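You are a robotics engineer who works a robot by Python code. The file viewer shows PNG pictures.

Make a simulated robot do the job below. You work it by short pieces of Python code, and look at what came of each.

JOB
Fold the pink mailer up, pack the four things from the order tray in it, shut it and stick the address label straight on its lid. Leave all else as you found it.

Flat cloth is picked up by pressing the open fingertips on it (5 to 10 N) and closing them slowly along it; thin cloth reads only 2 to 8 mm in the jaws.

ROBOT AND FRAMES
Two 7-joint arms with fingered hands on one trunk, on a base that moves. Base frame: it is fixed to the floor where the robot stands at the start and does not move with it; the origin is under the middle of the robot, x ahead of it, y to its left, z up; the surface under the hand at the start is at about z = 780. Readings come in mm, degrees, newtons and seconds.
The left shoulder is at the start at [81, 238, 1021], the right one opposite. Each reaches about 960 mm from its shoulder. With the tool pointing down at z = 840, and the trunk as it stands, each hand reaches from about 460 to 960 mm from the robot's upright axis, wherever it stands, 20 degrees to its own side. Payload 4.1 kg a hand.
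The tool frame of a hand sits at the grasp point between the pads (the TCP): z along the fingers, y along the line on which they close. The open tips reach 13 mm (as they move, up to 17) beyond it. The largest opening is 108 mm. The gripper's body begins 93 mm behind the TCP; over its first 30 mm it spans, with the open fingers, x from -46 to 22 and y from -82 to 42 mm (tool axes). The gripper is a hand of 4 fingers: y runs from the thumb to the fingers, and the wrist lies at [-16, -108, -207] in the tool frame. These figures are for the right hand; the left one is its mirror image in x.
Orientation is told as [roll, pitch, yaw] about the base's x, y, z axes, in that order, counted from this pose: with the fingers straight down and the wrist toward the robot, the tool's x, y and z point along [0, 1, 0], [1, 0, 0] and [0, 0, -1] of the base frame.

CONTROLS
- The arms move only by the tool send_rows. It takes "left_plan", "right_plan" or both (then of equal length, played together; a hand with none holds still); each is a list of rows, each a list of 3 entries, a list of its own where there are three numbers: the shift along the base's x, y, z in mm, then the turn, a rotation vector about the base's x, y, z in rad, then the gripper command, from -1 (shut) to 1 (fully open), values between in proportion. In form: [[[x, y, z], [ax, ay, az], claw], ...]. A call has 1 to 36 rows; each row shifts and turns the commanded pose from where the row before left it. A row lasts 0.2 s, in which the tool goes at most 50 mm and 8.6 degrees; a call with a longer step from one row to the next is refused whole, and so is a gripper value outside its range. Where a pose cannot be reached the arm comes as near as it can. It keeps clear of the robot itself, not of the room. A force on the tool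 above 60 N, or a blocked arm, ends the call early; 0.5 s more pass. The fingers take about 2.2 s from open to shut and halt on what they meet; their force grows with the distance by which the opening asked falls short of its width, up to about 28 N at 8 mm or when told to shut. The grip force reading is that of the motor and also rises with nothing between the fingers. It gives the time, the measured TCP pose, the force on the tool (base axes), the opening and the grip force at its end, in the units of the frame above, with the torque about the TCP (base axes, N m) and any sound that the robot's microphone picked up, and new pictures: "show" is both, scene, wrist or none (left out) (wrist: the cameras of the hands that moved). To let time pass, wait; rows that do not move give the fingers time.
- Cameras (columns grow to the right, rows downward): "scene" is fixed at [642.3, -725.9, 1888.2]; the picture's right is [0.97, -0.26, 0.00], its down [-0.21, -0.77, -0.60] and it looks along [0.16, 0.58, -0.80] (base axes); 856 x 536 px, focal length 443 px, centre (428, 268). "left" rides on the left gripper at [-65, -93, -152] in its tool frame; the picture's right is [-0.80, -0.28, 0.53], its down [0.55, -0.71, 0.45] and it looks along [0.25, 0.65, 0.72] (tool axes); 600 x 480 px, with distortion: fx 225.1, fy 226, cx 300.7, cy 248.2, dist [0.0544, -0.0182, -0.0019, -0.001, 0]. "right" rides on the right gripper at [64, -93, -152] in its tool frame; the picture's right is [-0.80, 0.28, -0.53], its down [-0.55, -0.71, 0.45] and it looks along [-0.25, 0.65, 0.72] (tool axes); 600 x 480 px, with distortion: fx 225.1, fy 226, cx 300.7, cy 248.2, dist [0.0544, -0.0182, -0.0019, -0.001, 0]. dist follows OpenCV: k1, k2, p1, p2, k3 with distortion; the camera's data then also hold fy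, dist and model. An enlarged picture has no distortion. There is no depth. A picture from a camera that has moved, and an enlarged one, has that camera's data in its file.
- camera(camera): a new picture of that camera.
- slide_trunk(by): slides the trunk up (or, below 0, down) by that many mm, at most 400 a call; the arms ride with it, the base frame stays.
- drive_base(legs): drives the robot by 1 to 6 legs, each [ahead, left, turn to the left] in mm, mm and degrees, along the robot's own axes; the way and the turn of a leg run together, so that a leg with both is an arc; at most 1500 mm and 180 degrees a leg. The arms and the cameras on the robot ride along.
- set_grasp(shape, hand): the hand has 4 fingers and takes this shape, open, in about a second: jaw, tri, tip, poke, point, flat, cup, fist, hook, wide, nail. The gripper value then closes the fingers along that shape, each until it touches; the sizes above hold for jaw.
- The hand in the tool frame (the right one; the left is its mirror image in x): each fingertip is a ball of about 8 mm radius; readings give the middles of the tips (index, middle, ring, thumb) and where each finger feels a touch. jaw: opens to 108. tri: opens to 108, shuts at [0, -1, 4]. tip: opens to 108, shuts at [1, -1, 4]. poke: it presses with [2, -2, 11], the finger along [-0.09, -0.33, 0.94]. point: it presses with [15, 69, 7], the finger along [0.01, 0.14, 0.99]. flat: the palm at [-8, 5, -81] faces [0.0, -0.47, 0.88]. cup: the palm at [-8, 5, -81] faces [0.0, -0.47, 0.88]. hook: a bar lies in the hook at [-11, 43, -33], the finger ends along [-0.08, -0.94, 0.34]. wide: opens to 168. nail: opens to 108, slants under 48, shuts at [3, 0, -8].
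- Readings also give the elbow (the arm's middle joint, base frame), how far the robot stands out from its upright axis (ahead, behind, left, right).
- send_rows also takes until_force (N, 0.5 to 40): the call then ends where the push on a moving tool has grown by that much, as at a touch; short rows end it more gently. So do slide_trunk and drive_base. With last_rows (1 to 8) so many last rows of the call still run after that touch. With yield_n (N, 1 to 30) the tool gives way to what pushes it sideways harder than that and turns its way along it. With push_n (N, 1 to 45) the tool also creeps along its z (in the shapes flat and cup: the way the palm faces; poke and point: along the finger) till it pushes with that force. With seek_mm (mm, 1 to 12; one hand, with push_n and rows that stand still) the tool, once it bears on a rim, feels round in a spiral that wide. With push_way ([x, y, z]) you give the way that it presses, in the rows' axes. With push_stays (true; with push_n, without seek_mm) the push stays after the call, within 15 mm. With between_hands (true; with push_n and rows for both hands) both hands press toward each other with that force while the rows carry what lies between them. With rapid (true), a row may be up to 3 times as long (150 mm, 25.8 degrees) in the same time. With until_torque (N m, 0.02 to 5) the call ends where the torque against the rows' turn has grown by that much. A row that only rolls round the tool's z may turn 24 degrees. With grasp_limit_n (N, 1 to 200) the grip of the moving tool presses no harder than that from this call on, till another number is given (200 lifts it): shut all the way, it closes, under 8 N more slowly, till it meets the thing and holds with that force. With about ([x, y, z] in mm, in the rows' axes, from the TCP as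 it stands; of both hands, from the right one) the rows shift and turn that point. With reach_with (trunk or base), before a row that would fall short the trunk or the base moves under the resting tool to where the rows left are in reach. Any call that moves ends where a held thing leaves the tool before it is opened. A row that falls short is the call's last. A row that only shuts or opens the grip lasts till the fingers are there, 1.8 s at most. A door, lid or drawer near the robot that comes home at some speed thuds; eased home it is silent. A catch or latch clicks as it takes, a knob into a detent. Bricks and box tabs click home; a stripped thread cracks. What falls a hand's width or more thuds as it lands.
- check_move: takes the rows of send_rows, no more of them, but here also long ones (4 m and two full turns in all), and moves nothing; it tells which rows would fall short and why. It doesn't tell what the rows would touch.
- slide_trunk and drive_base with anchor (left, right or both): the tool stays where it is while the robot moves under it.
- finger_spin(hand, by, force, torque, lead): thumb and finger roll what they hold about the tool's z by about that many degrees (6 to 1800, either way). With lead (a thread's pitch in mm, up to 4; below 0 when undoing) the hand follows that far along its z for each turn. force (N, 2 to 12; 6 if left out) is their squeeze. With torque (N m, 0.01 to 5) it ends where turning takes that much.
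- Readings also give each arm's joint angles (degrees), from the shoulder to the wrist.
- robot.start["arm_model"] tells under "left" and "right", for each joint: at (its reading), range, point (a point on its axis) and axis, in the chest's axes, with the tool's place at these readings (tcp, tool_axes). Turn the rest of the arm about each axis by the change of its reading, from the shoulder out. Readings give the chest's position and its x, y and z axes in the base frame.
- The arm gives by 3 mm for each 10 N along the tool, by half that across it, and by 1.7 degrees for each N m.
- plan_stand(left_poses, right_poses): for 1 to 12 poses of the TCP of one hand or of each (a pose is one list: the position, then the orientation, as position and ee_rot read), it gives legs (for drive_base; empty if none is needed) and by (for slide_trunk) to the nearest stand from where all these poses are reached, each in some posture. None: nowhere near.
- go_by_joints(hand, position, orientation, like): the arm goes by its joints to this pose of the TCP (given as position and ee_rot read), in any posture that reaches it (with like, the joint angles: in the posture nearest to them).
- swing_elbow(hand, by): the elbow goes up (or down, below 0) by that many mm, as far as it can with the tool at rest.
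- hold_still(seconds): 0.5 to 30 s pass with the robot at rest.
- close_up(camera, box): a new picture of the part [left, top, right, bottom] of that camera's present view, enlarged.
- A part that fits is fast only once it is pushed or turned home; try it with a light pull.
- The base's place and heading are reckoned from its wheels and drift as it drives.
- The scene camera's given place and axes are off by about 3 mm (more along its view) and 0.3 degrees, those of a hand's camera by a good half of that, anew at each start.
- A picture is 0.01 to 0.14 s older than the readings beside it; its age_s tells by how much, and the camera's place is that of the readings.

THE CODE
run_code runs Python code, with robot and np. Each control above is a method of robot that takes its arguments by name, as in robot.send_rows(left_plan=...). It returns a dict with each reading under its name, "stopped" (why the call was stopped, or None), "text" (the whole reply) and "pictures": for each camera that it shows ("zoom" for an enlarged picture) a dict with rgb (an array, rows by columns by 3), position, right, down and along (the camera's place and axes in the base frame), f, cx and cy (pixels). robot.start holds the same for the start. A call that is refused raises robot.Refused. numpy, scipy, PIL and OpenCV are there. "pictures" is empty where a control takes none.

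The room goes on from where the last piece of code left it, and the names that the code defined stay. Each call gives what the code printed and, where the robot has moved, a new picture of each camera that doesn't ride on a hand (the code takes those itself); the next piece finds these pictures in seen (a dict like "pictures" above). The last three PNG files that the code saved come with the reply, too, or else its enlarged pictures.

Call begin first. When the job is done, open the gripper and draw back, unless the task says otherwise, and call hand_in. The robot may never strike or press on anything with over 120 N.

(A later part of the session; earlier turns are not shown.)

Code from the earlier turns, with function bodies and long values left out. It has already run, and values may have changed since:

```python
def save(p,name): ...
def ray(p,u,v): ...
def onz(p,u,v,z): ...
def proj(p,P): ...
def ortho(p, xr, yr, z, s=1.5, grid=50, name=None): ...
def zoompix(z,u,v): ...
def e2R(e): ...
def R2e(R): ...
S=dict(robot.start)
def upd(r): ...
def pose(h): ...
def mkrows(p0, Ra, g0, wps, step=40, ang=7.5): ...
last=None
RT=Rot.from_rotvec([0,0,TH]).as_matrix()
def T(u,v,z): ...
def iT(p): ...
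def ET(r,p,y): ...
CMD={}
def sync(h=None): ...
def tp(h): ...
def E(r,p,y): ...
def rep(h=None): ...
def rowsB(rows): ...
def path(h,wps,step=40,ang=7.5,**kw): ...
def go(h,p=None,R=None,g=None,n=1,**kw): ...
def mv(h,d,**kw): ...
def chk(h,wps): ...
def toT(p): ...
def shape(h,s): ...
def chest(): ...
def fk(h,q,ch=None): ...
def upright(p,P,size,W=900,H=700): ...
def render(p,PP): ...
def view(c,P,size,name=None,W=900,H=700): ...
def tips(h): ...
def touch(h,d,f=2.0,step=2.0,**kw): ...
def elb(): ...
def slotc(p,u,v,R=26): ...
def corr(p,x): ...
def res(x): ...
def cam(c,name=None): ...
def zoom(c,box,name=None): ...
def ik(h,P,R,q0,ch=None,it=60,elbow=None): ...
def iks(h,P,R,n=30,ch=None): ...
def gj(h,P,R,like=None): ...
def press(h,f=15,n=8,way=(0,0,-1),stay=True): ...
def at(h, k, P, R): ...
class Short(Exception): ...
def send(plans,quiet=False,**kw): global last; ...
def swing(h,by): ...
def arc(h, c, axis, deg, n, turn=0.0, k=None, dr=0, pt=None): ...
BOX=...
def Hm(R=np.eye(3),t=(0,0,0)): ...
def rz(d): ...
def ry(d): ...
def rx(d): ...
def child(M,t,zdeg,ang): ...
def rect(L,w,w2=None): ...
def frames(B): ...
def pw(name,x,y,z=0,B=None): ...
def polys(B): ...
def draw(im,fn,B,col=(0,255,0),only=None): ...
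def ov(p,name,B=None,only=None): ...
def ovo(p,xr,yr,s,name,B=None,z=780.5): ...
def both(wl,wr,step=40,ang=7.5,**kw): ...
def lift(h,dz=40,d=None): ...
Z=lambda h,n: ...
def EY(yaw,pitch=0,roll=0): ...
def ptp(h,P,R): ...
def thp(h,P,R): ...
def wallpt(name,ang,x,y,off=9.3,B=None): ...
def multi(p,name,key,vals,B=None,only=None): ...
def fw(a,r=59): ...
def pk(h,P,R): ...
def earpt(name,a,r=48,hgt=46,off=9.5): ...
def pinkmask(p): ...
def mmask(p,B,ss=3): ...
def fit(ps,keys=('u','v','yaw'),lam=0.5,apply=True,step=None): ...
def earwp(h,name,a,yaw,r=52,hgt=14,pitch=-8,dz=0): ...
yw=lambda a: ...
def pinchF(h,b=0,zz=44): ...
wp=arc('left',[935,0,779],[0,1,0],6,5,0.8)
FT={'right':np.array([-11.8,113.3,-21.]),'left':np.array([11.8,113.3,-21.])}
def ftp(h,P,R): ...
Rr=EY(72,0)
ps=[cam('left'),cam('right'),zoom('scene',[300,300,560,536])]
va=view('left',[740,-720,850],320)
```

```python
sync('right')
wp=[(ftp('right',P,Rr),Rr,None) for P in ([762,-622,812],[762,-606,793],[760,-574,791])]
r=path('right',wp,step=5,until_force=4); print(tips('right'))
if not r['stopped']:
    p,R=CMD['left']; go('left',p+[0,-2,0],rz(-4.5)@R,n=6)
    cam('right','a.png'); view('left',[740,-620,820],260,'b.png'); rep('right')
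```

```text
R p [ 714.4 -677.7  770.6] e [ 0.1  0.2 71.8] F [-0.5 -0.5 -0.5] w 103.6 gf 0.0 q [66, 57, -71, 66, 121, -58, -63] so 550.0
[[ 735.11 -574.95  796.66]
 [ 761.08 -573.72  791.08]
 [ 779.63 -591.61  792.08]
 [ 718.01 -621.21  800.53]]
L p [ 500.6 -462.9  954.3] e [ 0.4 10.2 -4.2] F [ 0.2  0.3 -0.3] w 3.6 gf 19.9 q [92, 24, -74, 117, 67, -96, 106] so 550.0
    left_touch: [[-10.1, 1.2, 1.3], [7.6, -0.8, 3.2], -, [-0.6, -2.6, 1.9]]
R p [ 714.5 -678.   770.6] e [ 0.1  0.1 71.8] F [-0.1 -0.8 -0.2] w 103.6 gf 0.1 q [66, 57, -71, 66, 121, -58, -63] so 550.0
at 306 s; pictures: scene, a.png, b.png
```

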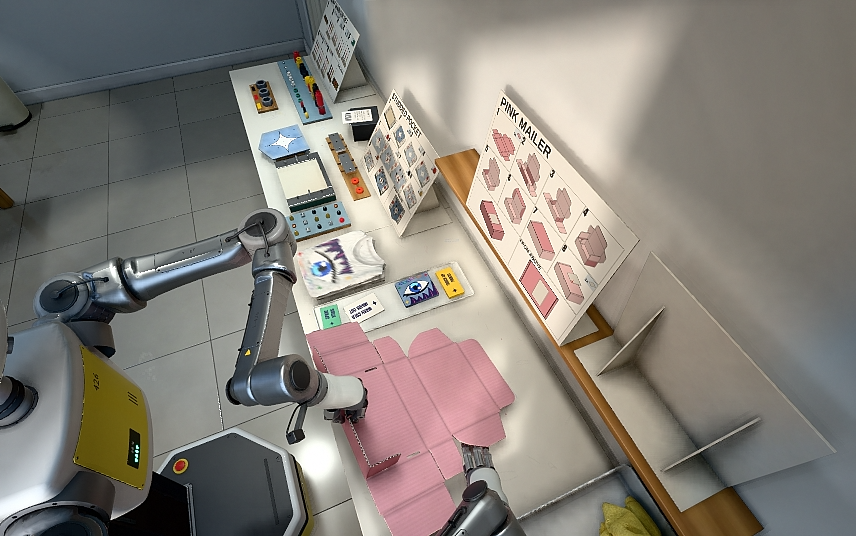

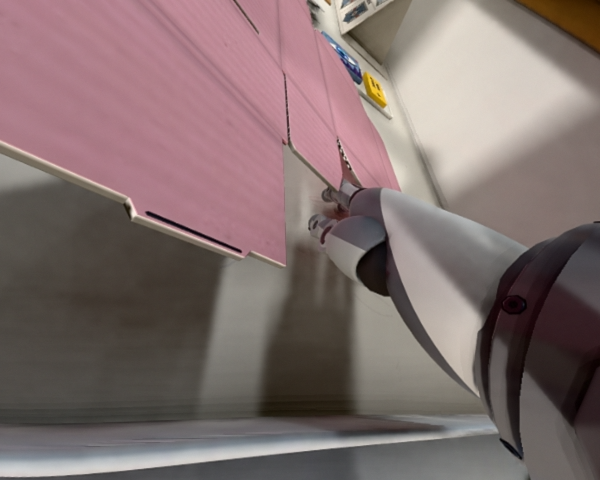

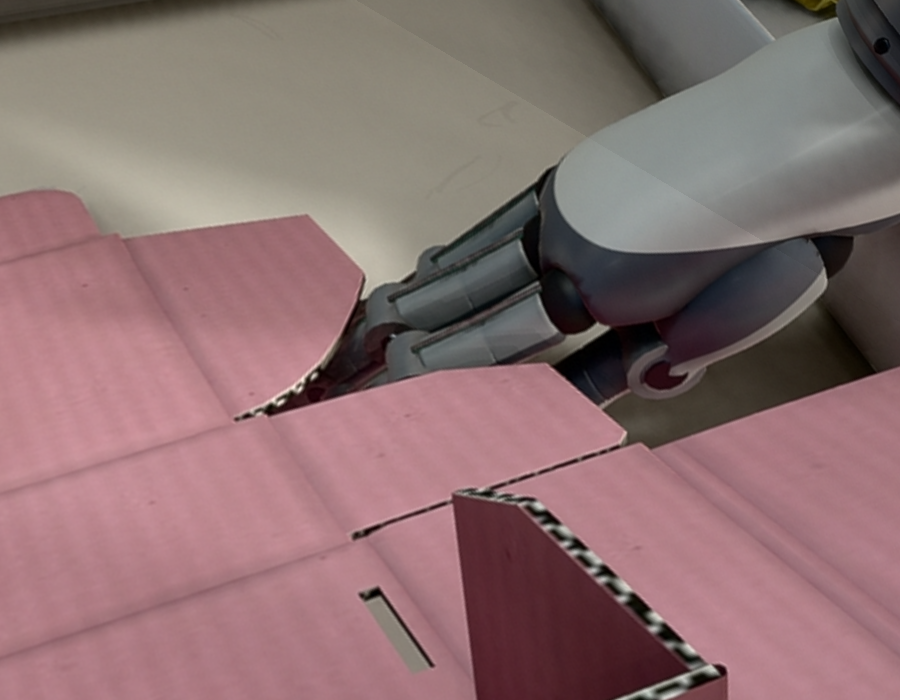

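```python
path('left',[([484,-465,895],E(0,5,-7),None),([472,-466,845],E(0,1,-7),None)],step=10)
ps=[cam('left'),cam('right'),zoom('scene',[300,300,560,536])]
BOX.update(u=548,v=-464,z=795,tilt=-3,B=10,yaw=2,F=87)
fit(ps,('u','v','yaw','z','tilt','B'),step=3); ov(ps[2],'c.png'); ov(ps[0],'a.png'); rep('right')
```

```text
L p [ 472.8 -465.3  844.5] e [ 0.1  1.2 -7.4] F [-0.1 -0.3 -0.2] w 5.0 gf 19.3 q [83, 19, -88, 122, 43, -95, 114] so 550.0
    left_touch: [[-7.7, 2.3, 2.8], [9.1, -1.9, 3.3], -, [0.0, -3.2, 1.6]]
fit {'u': 547.2, 'v': -473.2, 'yaw': 6.9, 'z': 803.3, 'tilt': -0.6, 'B': 6.7}
R p [ 714.3 -677.6  770.7] e [ 0.1  0.1 71.8] F [ 0.5 -1.  -0.2] w 0.1 gf 0.1 q [66, 56, -71, 65, 121, -58, -63] so 550.0
at 309 s; pictures: scene, c.png, a.png
```

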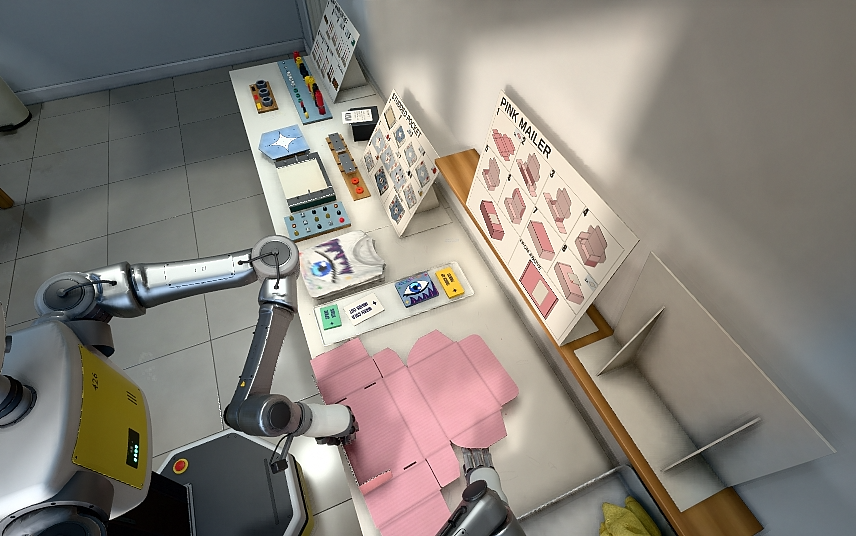

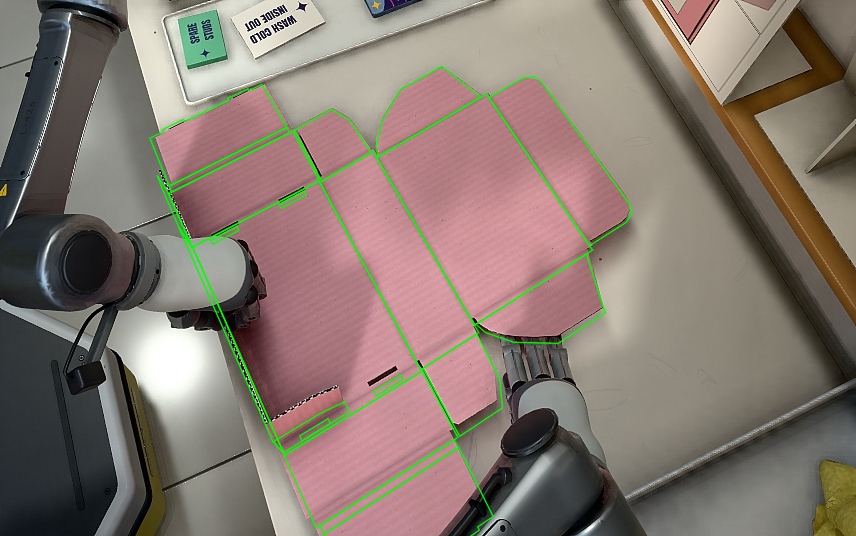

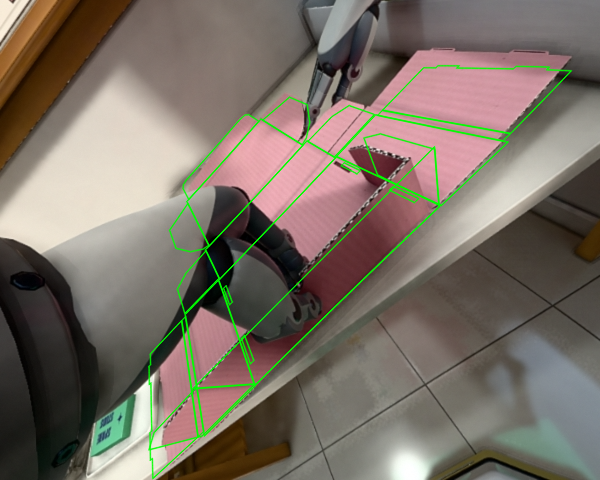

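```python
go('left',[471,-466,831],E(0,0,-3),n=4)
touch('left',[0,0,-14],6,step=1.5)
ps=[cam('left'),cam('right'),zoom('scene',[300,300,560,536])]
BOX.update(u=548,v=-460,z=781,tilt=0,B=12,yaw=7,F=89)
fit(ps,('u','v','yaw','B','lid'),step=3); ov(ps[2],'c.png'); ov(ps[0],'a.png'); rep('right')
```

```text
L p [ 472.4 -465.4  832.2] e [-0.1  0.2 -3. ] F [-0.1  0.2  0.9] w 4.3 gf 19.9 q [81, 18, -90, 121, 41, -98, 118] so 549.0
    left_touch: [[-5.4, 0.6, 3.3], [8.5, -2.9, 3.2], -, [-0.4, -3.8, 1.4]]
>> ["stopped in row 9 (left hand): the force on the tool changed by as much as was asked; the commanded pose now lies on the row's line, as far along as th"]
L p [ 473.2 -465.7  824.6] e [ 0.   0.2 -3. ] F [0.3 0.4 0.8] w 3.3 gf 20.4 q [80, 17, -90, 120, 40, -98, 118] so 549.0
    left_touch: [[-10.7, 1.7, 3.0], [8.0, -2.2, 2.4], -, [0.3, -3.6, 2.8]]
fit {'u': 550.1, 'v': -455.6, 'yaw': 9.2, 'B': 14.5, 'lid': -4.1}
R p [ 714.3 -677.5  770.8] e [ 0.2  0.2 71.8] F [-0.7 -0.7 -0.6] w 0.1 gf 0.0 q [66, 56, -71, 65, 121, -58, -63] so 549.0
at 312 s; pictures: scene, c.png, a.png
```

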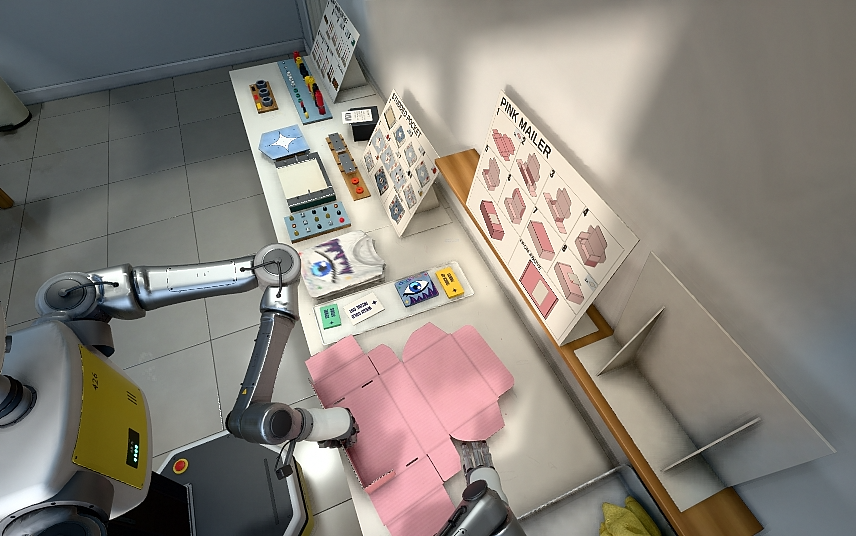

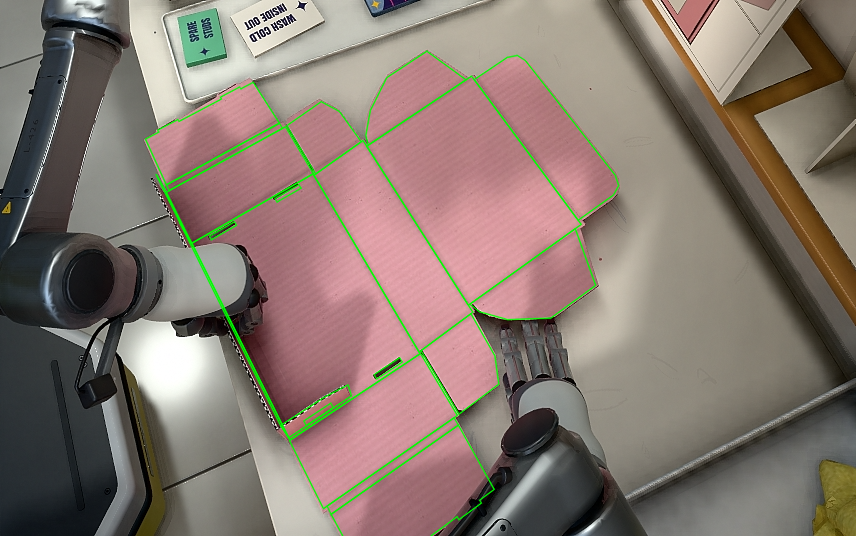

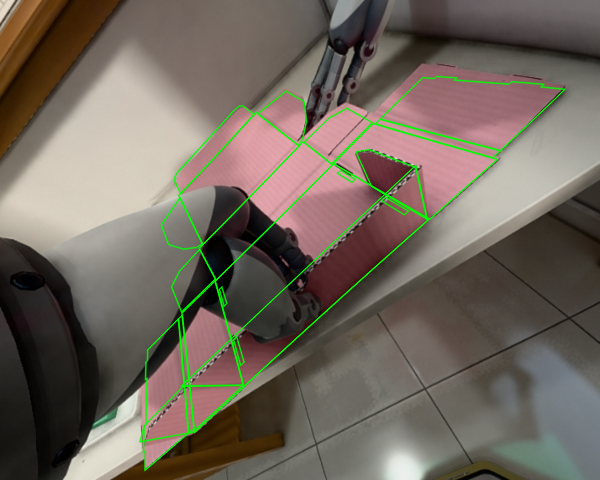

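```python
view('right',[750,-580,795],130,'a.png'); view('left',[750,-580,795],200,'b.png'); view('scene',[560,-200,790],300,'c.png'); print(last['text'].count('right_touch'),tips('right'))
```

```text
1 [[ 733.96 -577.79  792.29]
 [ 761.48 -571.58  791.06]
 [ 779.49 -591.39  792.22]
 [ 717.89 -621.    800.76]]
at 312 s; pictures: a.png, b.png, c.png
```

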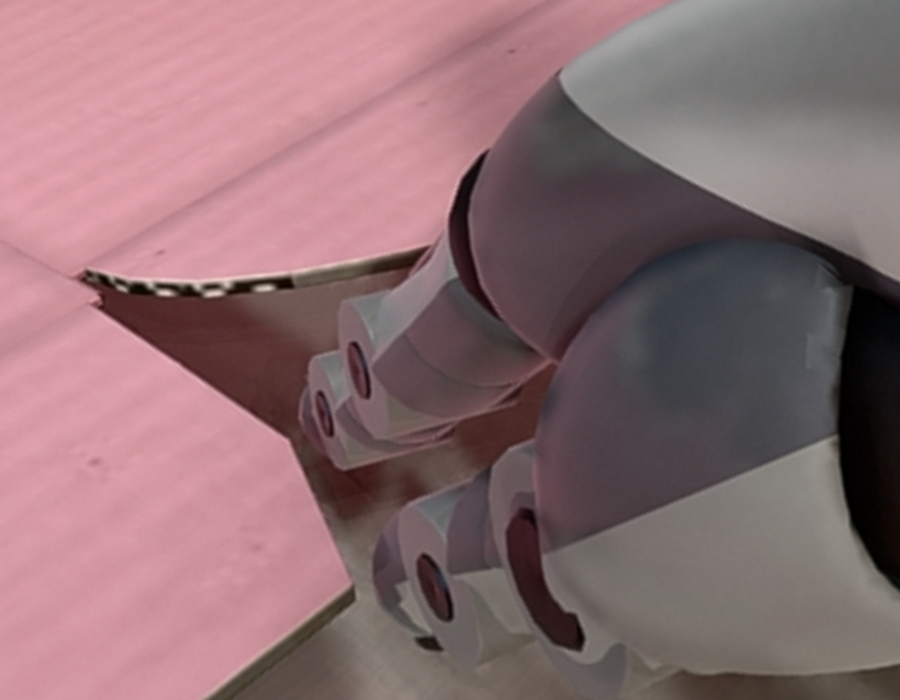

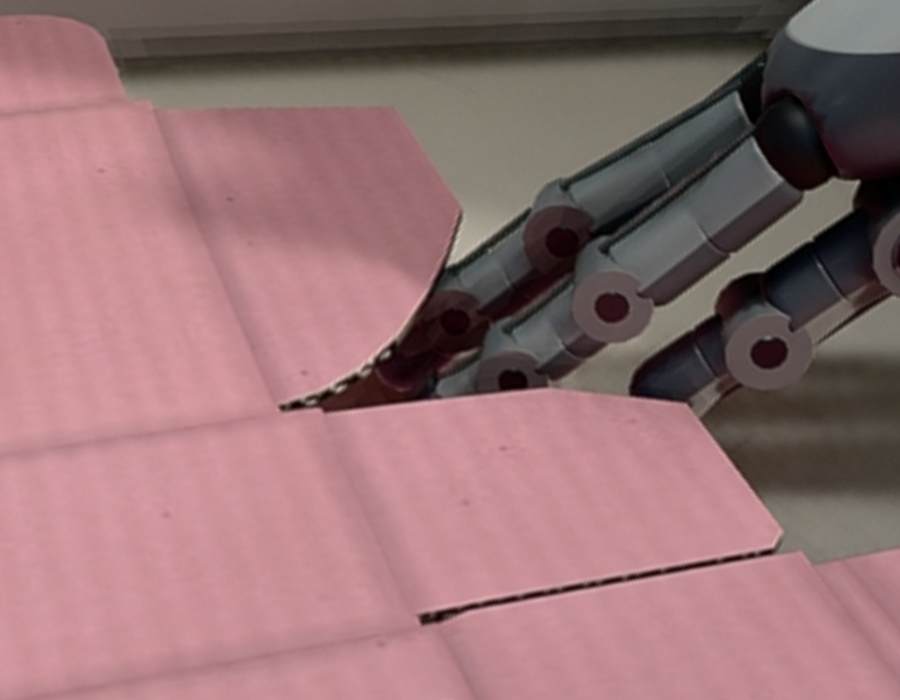

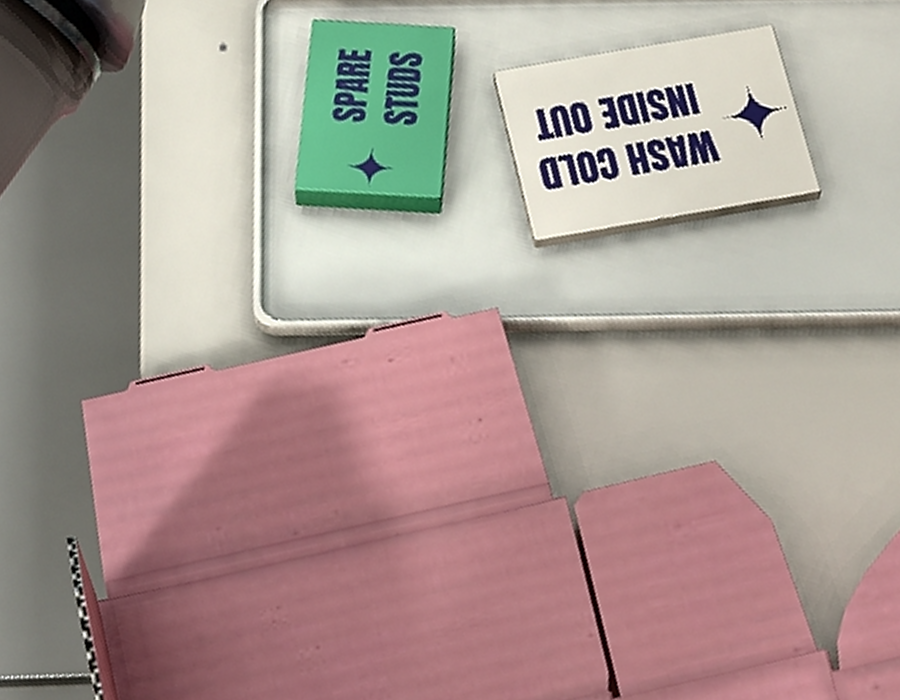

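```python
go('left',g=-0.3,n=8); lift('left',85)
go('left',[530,-390,925],E(0,0,-40)); shape('left','point')
RL=EY(-72,0)
Ph=pw('floor',18,45)
go('left',ptp('left',Ph+[0,0,45],RL),RL)
ps=[cam('left'),cam('right'),zoom('scene',[300,300,560,536])]
fit(ps,('u','v','yaw','B','lid'),step=3); ov(ps[2],'c.png'); ov(ps[0],'a.png'); print(Ph,pw('floor',18,45)); elb()
```

```text
L p [ 472.7 -465.5  824.1] e [ 0.   0.2 -3. ] F [0.  0.  0.7] w 37.6 gf 0.1 q [80, 17, -90, 120, 40, -98, 118] so 549.0
L p [ 471.9 -463.9  910. ] e [ 0.   0.2 -3. ] F [0.5 0.3 0.6] w 37.9 gf 0.0 q [90, 21, -82, 125, 53, -100, 119] so 551.0
L p [ 528.8 -389.6  924.3] e [ -0.2  -0.2 -40. ] F [ 1.3  0.3 -0.5] w 37.9 gf 0.1 q [85, 43, -82, 128, 50, -65, 73] so 549.0
left point [[-15.5, 68.8, -1.0], [11.1, -8.6, -55.2], [26.7, -9.9, -64.3], [-11.6, 35.1, -28.6]] None
L p [ 556.4 -342.4  825.4] e [  0.    0.  -72.1] F [ 0.4  0.2 -0.3] w 0.0 gf 0.0 q [81, 48, -92, 117, 66, -35, 24] so 549.0
fit {'u': 547.8, 'v': -454.0, 'yaw': 12.8, 'B': 3.2, 'lid': -4.3}
[ 560.67 -408.3   781.  ] [ 555.38 -406.13  781.  ]
elbows [ 420.   77. 1134.] [ 364. -816. 1081.] [807.0, 289.0, 488.0, 549.0]
at 321 s; pictures: scene, c.png, a.png
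```

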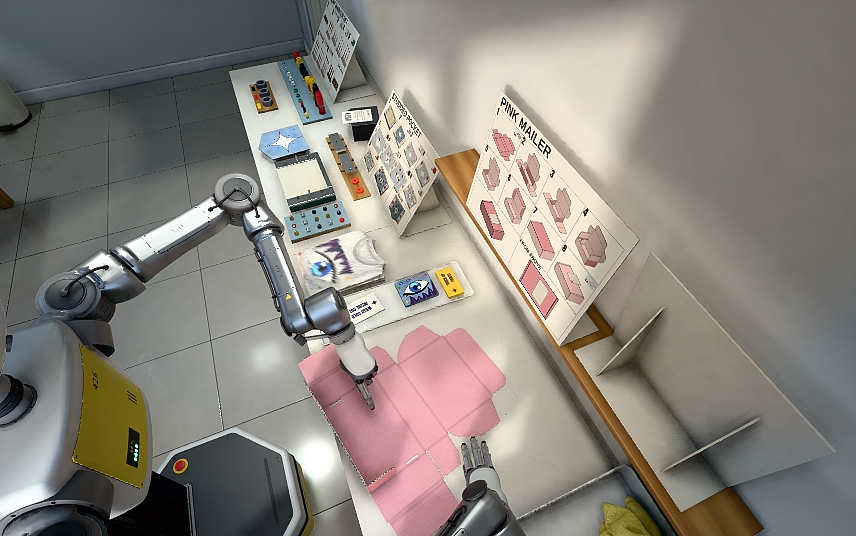

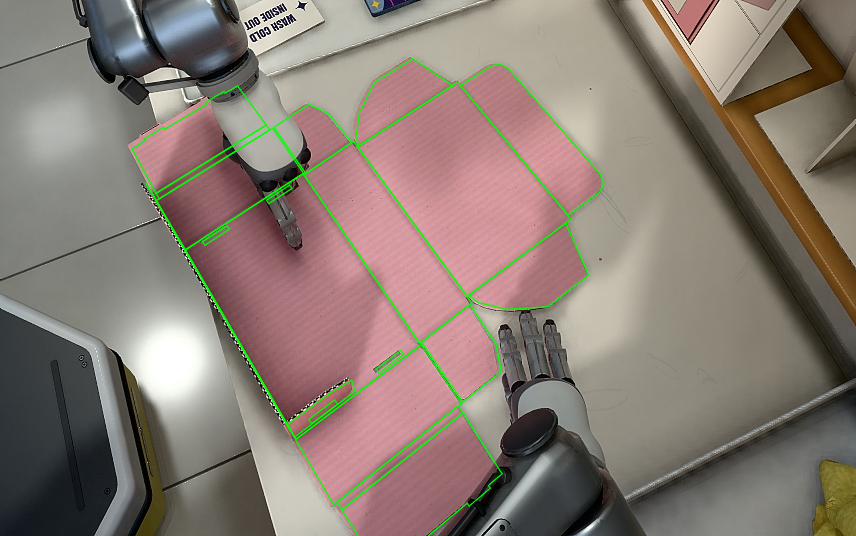

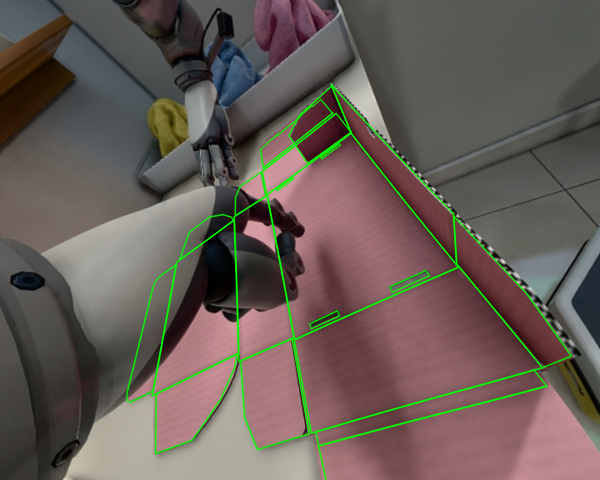

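```python
BOX.update(B=0,lid=0)
go('right',ftp('right',[745,-595,880],Rr),Rr); shape('right','point')
go('left',[540,-380,925],E(0,0,-35)); shape('left','jaw')
Rr=EY(10,5)
Pb=pw('floor',92,-222)
go('right',ptp('right',Pb+[0,0,60],Rr),Rr)
ps=[cam('left'),cam('right'),zoom('scene',[300,300,560,536])]
fit(ps,('u','v','yaw'),step=3); ov(ps[2],'c.png')
P,R=pinchF('left',2); R=E(0,0,BOX['yaw']-6)
wp=[(P+[0,0,70],R,-0.2),(P,R,None)]
chk('left',wp); print(P,Pb)
```

```text
R p [ 699.3 -700.5  859.2] e [ 0.1  0.1 71.8] F [-1.2  0.2  0.2] w 0.1 gf 0.1 q [71, 65, -70, 73, 123, -63, -59] so 581.0
right point [[13.7, 65.2, 2.3], [-11.6, -8.8, -54.4], [-26.5, -12.2, -62.1], [11.1, 35.4, -27.4]] None
L p [ 540.6 -381.4  923.1] e [ -0.   -0.1 -34.8] F [ 0.1 -0.  -0.5] w 0.0 gf 0.1 q [86, 44, -82, 127, 51, -68, 76] so 582.0
left jaw [[-8.8, 62.3, 2.9], [10.4, 56.5, 3.9], [28.5, 50.2, 2.6], [7.5, -57.9, 3.0]] None
R p [ 625.  -675.4  849.9] e [0.1 4.9 9.7] F [-0.4 -0.9 -0.7] w 0.1 gf 0.0 q [76, 80, -93, 116, 57, -44, 60] so 644.0
fit {'u': 545.9, 'v': -453.4, 'yaw': 12.9}
every row is in reach
left 
[ 470.14 -468.7   824.99] [ 686.7 -650.1  781. ]
at 328 s; pictures: scene, c.png
```

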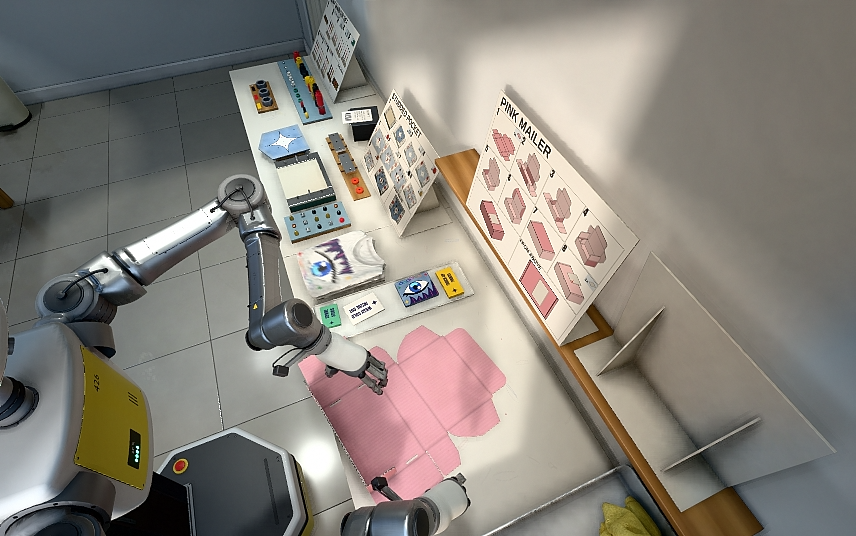

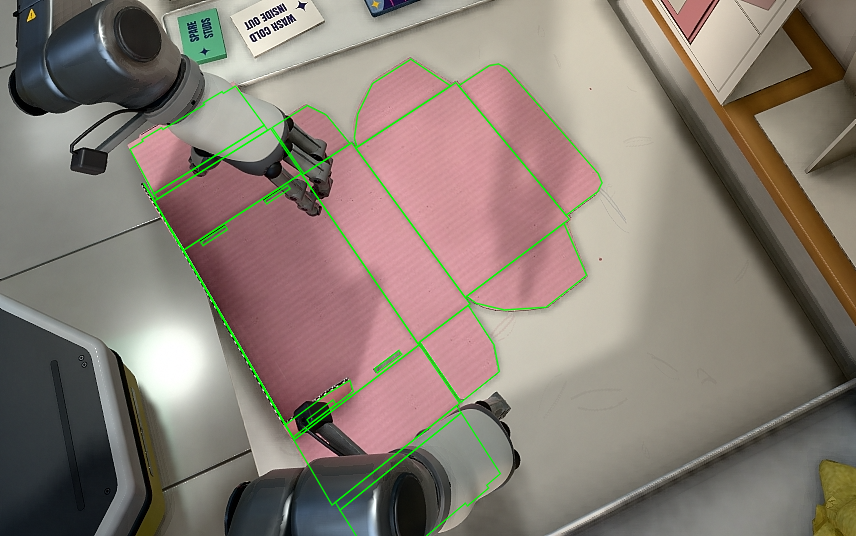

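```python
path('left',wp[:1]); path('left',wp[1:],step=20,quiet=True)
go('left',g=-1,n=5,grasp_limit_n=14,quiet=True); send({'left':Z('left',3)})
Pb=pw('floor',88,-218)
go('right',ptp('right',Pb+[0,0,14],Rr),Rr,step=20,quiet=True); touch('right',[0,0,-15],2); 
piv=pw('floor',-76.5,2); n=14
Pe=pw('floor',78,-218); Pe=piv+rz(-13.4)@(Pe-piv); Pe[2]=tips('right')[0][2]-0.5
P1=tips('right')[0].copy(); P1[2]-=0.5
wr=[(ptp('right',P1+(Pe-P1)*(i+1)/n,Rr),Rr,None) for i in range(n)]
pL,RL_=CMD['left']
wl=[(pL,rz(-10*max(0,i-1)/(n-2))@RL_,None) for i in range(n)]
both(wl,wr)
BOX.update(u=547,v=-469,yaw=0)
ps=[cam('left'),cam('right'),zoom('scene',[300,300,560,536])]
fit(ps,('u','v','yaw'),step=3); ov(ps[2],'c.png')
```

```text
L p [ 469.7 -469.1  892.2] e [ 0.3 -0.2  6.8] F [-1.  -0.1  0.7] w 48.1 gf 0.1 q [91, 17, -85, 122, 56, -104, 129] so 645.0
L p [ 471.1 -469.2  824.1] e [0.  0.  6.8] F [ 0.7 -0.2  0.4] w 0.0 gf 14.2 q [90, 15, -94, 119, 50, -97, 133] so 643.0
    left_touch: [[-9.9, 0.7, 4.1], [8.8, -0.9, 4.1], [27.0, -1.7, -0.3], [-0.4, -2.7, 3.4]]
>> ["stopped in row 8 (right hand): the force on the tool changed by as much as was asked; the commanded pose now lies on the row's line, as far along as t"]
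R p [ 618.5 -671.3  791.8] e [0.2 4.9 9.8] F [-0.9  0.5  1.1] w 0.1 gf 0.0 q [70, 76, -96, 114, 47, -41, 67] so 642.0
    right_touch: [[14.2, 67.8, 6.2], -, -, -]
L p [ 470.4 -467.6  824. ] e [ 0.1  0.  -3.1] F [ 0.  -0.7  3.2] w 0.0 gf 13.9 q [89, 18, -97, 121, 45, -90, 125] so 671.0
    left_touch: [[-8.9, 1.6, 3.6], [8.7, -0.7, 4.4], [27.1, -3.6, 0.3], [-0.6, -3.2, 2.8]]
R p [ 561.  -715.7  793.2] e [-0.1  5.   9.8] F [1.3 0.8 3.9] w 0.1 gf 0.0 q [66, 86, -96, 122, 42, -38, 67] so 671.0
    right_touch: [[16.7, 69.5, 5.7], -, -, -]
fit {'u': 545.2, 'v': -465.2, 'yaw': 3.1}
at 343 s; pictures: scene, c.png
```

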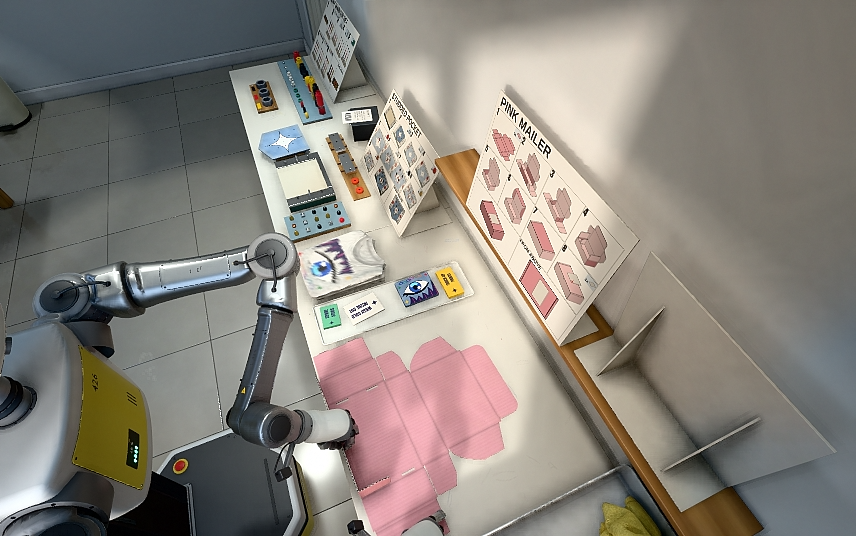

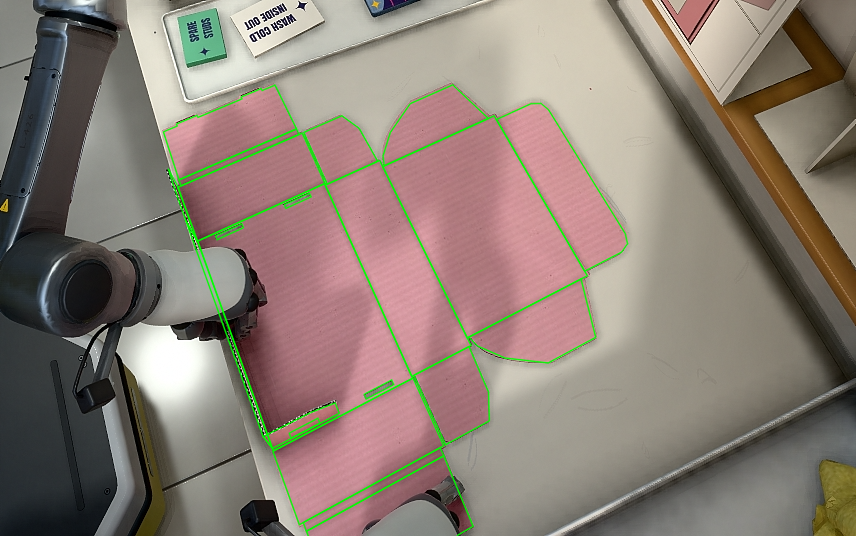

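```python
lift('right',d=[4,0,70])
Rr=EY(85,0); Pb=pw('B',36,-55)
path('right',[(ptp('right',Pb+[0,-30,70],Rr),Rr,None),(ptp('right',Pb+[0,0,14],Rr),Rr,None)]); touch('right',[0,0,-15],2,quiet=True); press('right',16); print(tips('right')[0]); elb()
sync('left'); mv('left',[0,0,1.5],quiet=True)
c=pw('B',0,0); ax=rz(BOX['yaw'])@[0,1,0]
wp=arc('left',c,ax,56,14,0.85)
r=chk('left',wp)
```

```text
R p [ 563.6 -713.9  862.4] e [-0.3  5.3  9.8] F [ 0.   0.2 -0.1] w 0.1 gf 0.0 q [76, 90, -96, 125, 56, -42, 59] so 671.0
R p [ 669.9 -583.8  797.5] e [ 0.1  0.2 85.4] F [ 0.2 -0.  -0.6] w 0.1 gf 0.1 q [73, 58, -79, 81, 124, -55, -62] so 554.0
>> ["stopped in row 6 (right hand): the force on the tool changed by as much as was asked; the commanded pose now lies on the row's line, as far along as t"]
R p [ 670.1 -581.5  786.1] e [ 0.2 -1.9 85.5] F [-1.5 -5.8 16.3] w 0.1 gf 0.1 q [70, 57, -77, 79, 125, -55, -65] so 551.0
    right_touch: [[17.2, 71.0, 4.2], -, -, -]
[ 660.94 -513.53  788.38]
elbows [ 463. -127. 1120.] [ 370. -812. 1105.] [745.0, 289.0, 305.0, 551.0]
every row is in reach
left
at 352 s; pictures: scene
```

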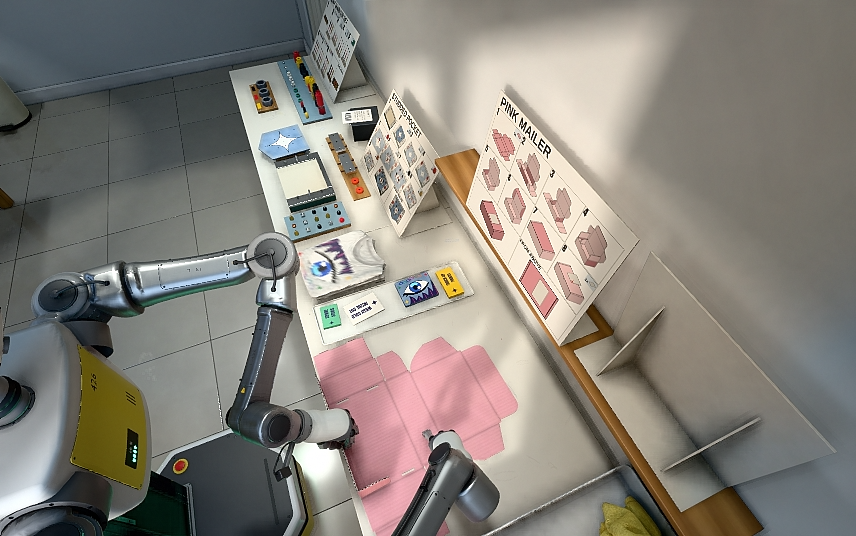

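```python
send({'left':Z('left',3)},grasp_limit_n=22,quiet=True)
for i in range(0,14,5):
    path('left',wp[i:i+5]+[(None,None,None,2)]); print('   R',RT.T@np.array(S['right_contact_force']))
    if np.linalg.norm(S['left_contact_force'])>8: break
view('right',[600,-500,850],330,'a.png'); cam('left','b.png');
```

```text
L p [ 495.3 -465.3  875.2] e [-1.5 17.1 -3.2] F [-0.9 -1.2 -2. ] w 0.0 gf 22.4 q [91, 23, -85, 113, 68, -82, 109] so 551.0
    left_touch: [[-9.6, 1.1, 3.5], [9.6, -1.0, 4.0], [26.8, -2.5, -0.2], [-0.8, -2.8, 2.6]]
   R [-0.38 -3.48 15.6 ]
L p [ 534.9 -463.5  914.1] e [-4.  33.7 -4.5] F [-1.5  3.8 -0.8] w 0.0 gf 21.8 q [92, 23, -76, 95, 90, -83, 88] so 550.0
    left_touch: [[-7.3, 0.3, 4.1], [9.3, -1.2, 4.3], [27.2, -2.9, 0.0], [0.7, -3.5, 3.2]]
   R [ 0.51 -2.9  17.  ]
L p [ 574.9 -461.3  933.1] e [-6.8 47.5 -5.9] F [-1.4  4.3 -0.1] w 0.0 gf 22.3 q [92, 17, -71, 71, 103, -91, 71] so 550.0
    left_touch: [[-8.9, 1.8, 4.3], [9.3, -0.5, 3.8], [27.4, -2.5, -0.7], [0.0, -3.0, 2.8]]
   R [-0.29 -2.08 15.6 ]
at 358 s; pictures: scene, a.png, b.png
```

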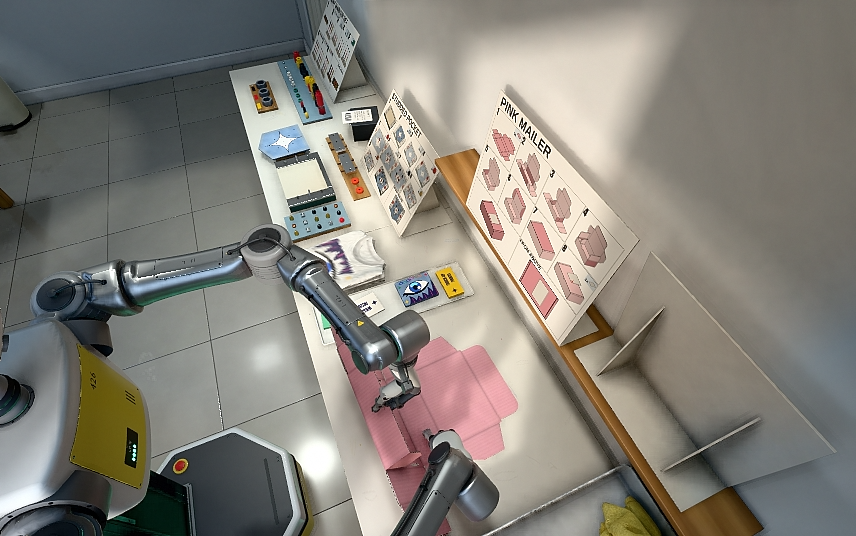

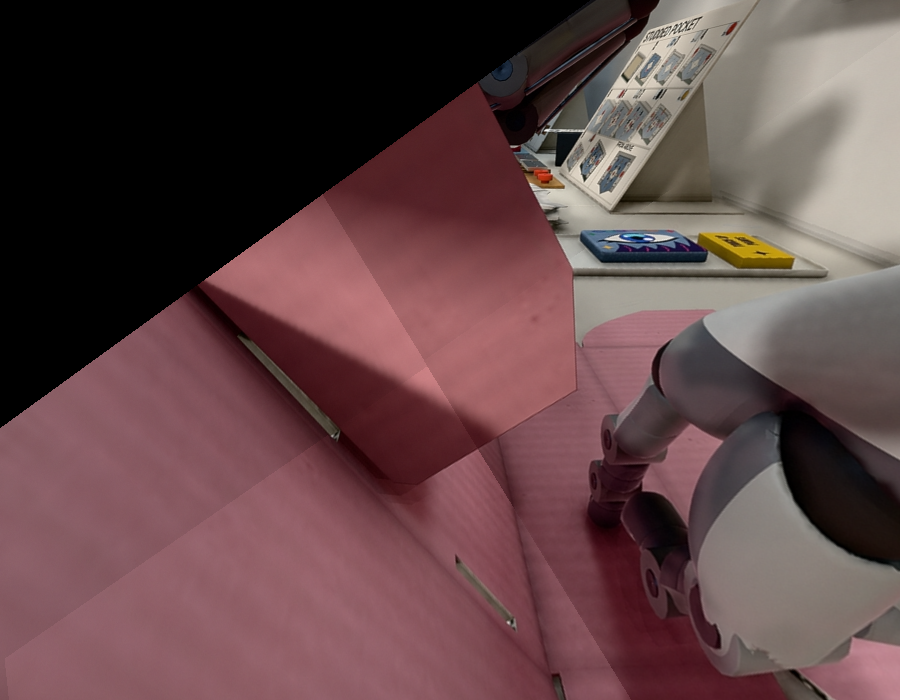

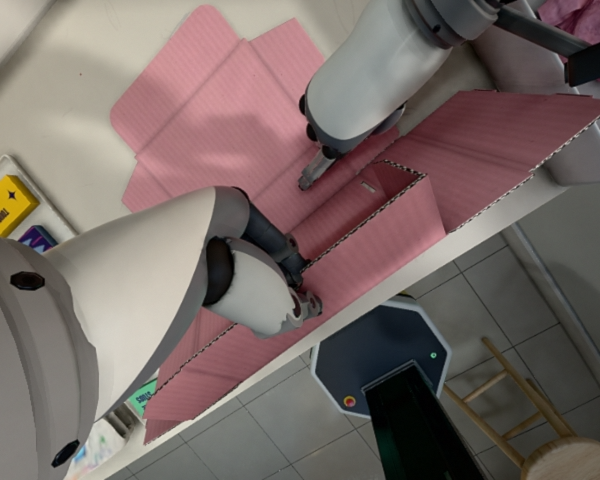

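```python
wp2=arc('left',c,ax,9,4,0.85); path('left',wp2+[(None,None,None,3)])
back=wp2[::-1][1:]+wp[::-1]
path('left',back[:9])   # to about 36 deg
lift('right',d=[8,-10,40]); go('right',ptp('right',[680,-690,930],EY(70,0)),EY(70,0))
path('left',back[9:]+[(pL+[0,0,0],rz(-10)@RL_,None,3)],step=15)
BOX.update(B=35)
ps=[cam('left'),cam('right'),zoom('scene',[300,300,560,536])]
fit(ps,('u','v','yaw','B','lid'),step=3); ov(ps[2],'c.png'); ov(ps[1],'a.png')
```

```text
L p [ 600.1 -460.4  938.9] e [-9.1 55.2 -7.8] F [-1.8  2.7  1. ] w 0.0 gf 21.8 q [93, 10, -69, 50, 106, -98, 59] so 550.0
    left_touch: [[-9.1, 1.1, 4.3], [8.3, -1.7, 3.7], [27.3, -3.2, -0.6], [0.0, -3.1, 3.7]]
L p [ 524.1 -464.8  907.5] e [-3.6 30.3 -4.1] F [ 0.4  0.4 -0.5] w 0.0 gf 21.7 q [92, 24, -79, 100, 86, -80, 93] so 550.0
    left_touch: [[-9.7, 0.8, 5.1], [8.6, -1.3, 4.1], [26.0, -2.0, -0.6], [-1.2, -3.4, 3.4]]
!! off by right [-0.2 -1.1 -7.1]
R p [ 677.9 -592.6  819. ] e [ 0.1  0.1 85.4] F [ 0.6 -0.4 -0.4] w 0.0 gf 0.0 q [72, 58, -76, 79, 123, -58, -62] so 553.0
R p [ 673.3 -756.6  929.6] e [-0.1 -0.4 69.8] F [ 0.7  0.2 -0.6] w 0.0 gf 0.0 q [76, 74, -73, 75, 129, -67, -60] so 612.0
L p [ 471.9 -469.2  825. ] e [ 0.3  0.1 -3. ] F [ 0.1 -0.5  0.2] w 0.0 gf 22.0 q [90, 18, -97, 121, 46, -90, 126] so 612.0
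    left_touch: [[-6.6, 0.6, 4.1], [9.9, -0.5, 3.8], [25.2, -1.9, -0.4], [-0.8, -2.8, 3.3]]
fit {'u': 546.4, 'v': -467.9, 'yaw': 2.4, 'B': 30.3, 'lid': 0.7}
at 368 s; pictures: scene, c.png, a.png
```

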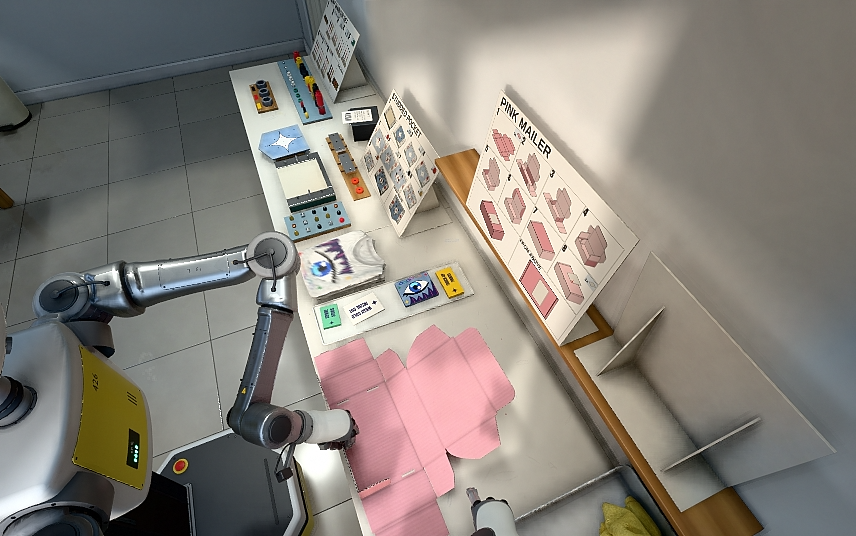

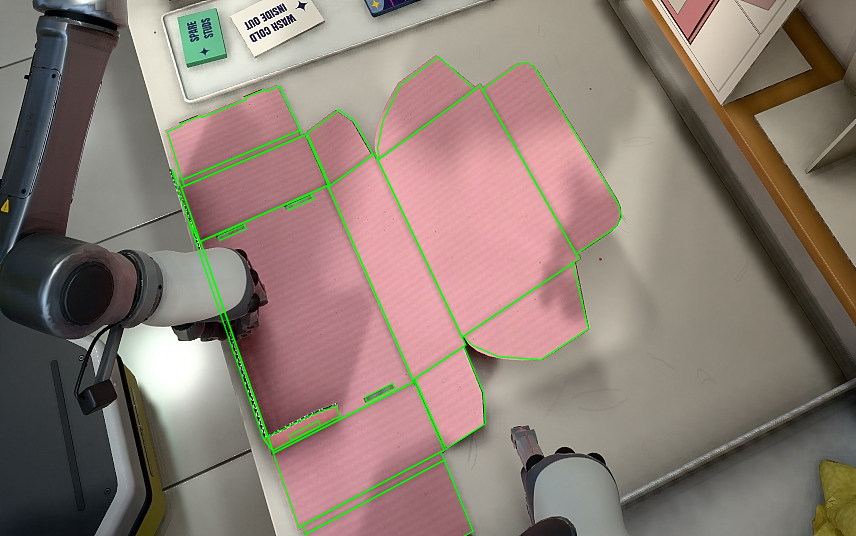

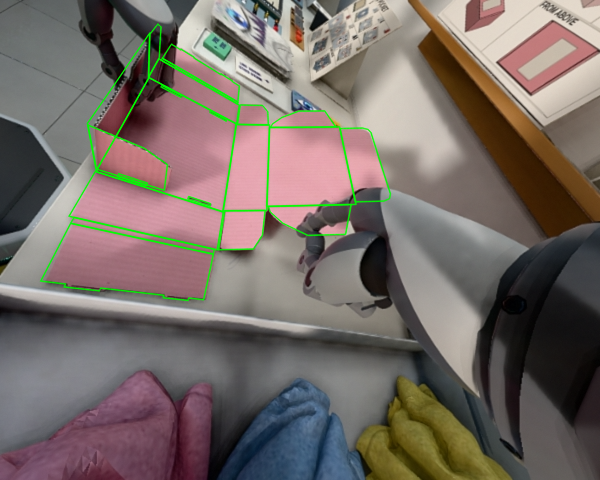

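```python
go('left',g=-0.3,n=6,quiet=True); lift('left',85)
go('left',[520,-385,925],E(0,0,-40),quiet=True); shape('left','point'); shape('right','flat')
def hold(h,P,yaw,f=15,pitch=0,hover=45):
    R=EY(yaw,pitch); P=np.array(P,float)
    path(h,[(ptp(h,P+[0,0,hover],R),R,None)],quiet=True); go(h,ptp(h,P+[0,0,15],R),R,step=20,quiet=True)
    touch(h,[0,0,-18],2,quiet=True); press(h,f); print('   tip',tips(h)[0])
def unhold(h,dz=40):
    mv(h,[0,0,14],step=7,quiet=True); sync(h); mv(h,[0,0,dz],quiet=True); rep(h)
hold('left',pw('floor',2,35),-66,16); elb()
ps=[cam('left'),cam('right'),zoom('scene',[300,300,560,536])]
fit(ps,('u','v','yaw','B'),step=3); ov(ps[2],'c.png')
IX=np.array([12.5,104,-26.])
def bw(th,r=125,b=-98,off=None):
    psi=np.interp(th,[30,66,95,140],[76,90,106,106])+BOX['yaw']; pit=np.interp(th,[30,70,100],[-6,-8,-4])
    if off is None: off=np.interp(th,[30,50,70,90],[42,30,16,10])
    B=dict(BOX,B=th,lid=0); P=pw('B',r,b,-off,B); R=EY(psi,pit)
    return (P-R@IX,R,None)
for th in (22,30,50,70,90,100,136): 
    w=bw(th); print(th,w[0]+w[1]@IX)
chk('right',[bw(27,b=-175),bw(27),bw(50),bw(70),bw(90),bw(110),bw(136)]);
```

```text
L p [ 475.  -468.9  908.7] e [ 0.2  0.2 -3. ] F [ 0.3  0.6 -0.3] w 36.5 gf 0.1 q [98, 22, -89, 124, 56, -92, 123] so 612.0
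left point [[-15.2, 70.5, -1.4], [11.5, -8.8, -54.8], [25.3, -11.5, -60.6], [-11.1, 35.6, -28.9]] None
right flat [[14.1, 100.9, -22.7], [-12.2, 105.4, -13.2], [-34.8, 96.3, -17.9], [14.2, 52.4, -29.6]] None
!! off by left [-4.8 -3.   2. ]
>> ["stopped in row 7 (left hand): the force on the tool changed by as much as was asked; the commanded pose now lies on the row's line, as far along as th"]
L p [ 530.1 -366.9  784.5] e [ -0.5  -2.2 -66.2] F [-1.   3.2 14.2] w 103.7 gf 0.0 q [79, 45, -100, 117, 42, -32, 49] so 610.0
    left_touch: [[-16.8, 72.4, 5.4], -, -, -]
   tip [ 543.58 -435.63  788.66]
elbows [ 426.   58. 1112.] [ 305. -876. 1178.] [770.0, 289.0, 474.0, 610.0]
fit {'u': 545.0, 'v': -467.1, 'yaw': 3.4, 'B': 30.5}
22 [ 758.58 -552.58  788.88]
30 [ 756.2  -552.73  807.13]
50 [ 730.33 -554.26  857.47]
70 [ 684.86 -556.96  892.99]
90 [ 637.16 -559.8   906.  ]
100 [ 615.34 -561.09  905.84]
136 [ 544.35 -565.31  875.03]
right hand would fall short: row 1, 2 (row 1: the arm is stretched; short by 36.0 mm and 2.0 degrees; another posture of the arm reaches the last pose; with reach_with the robot looks for a place from which the rows are in reach)
right
at 382 s; pictures: scene, c.png
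```

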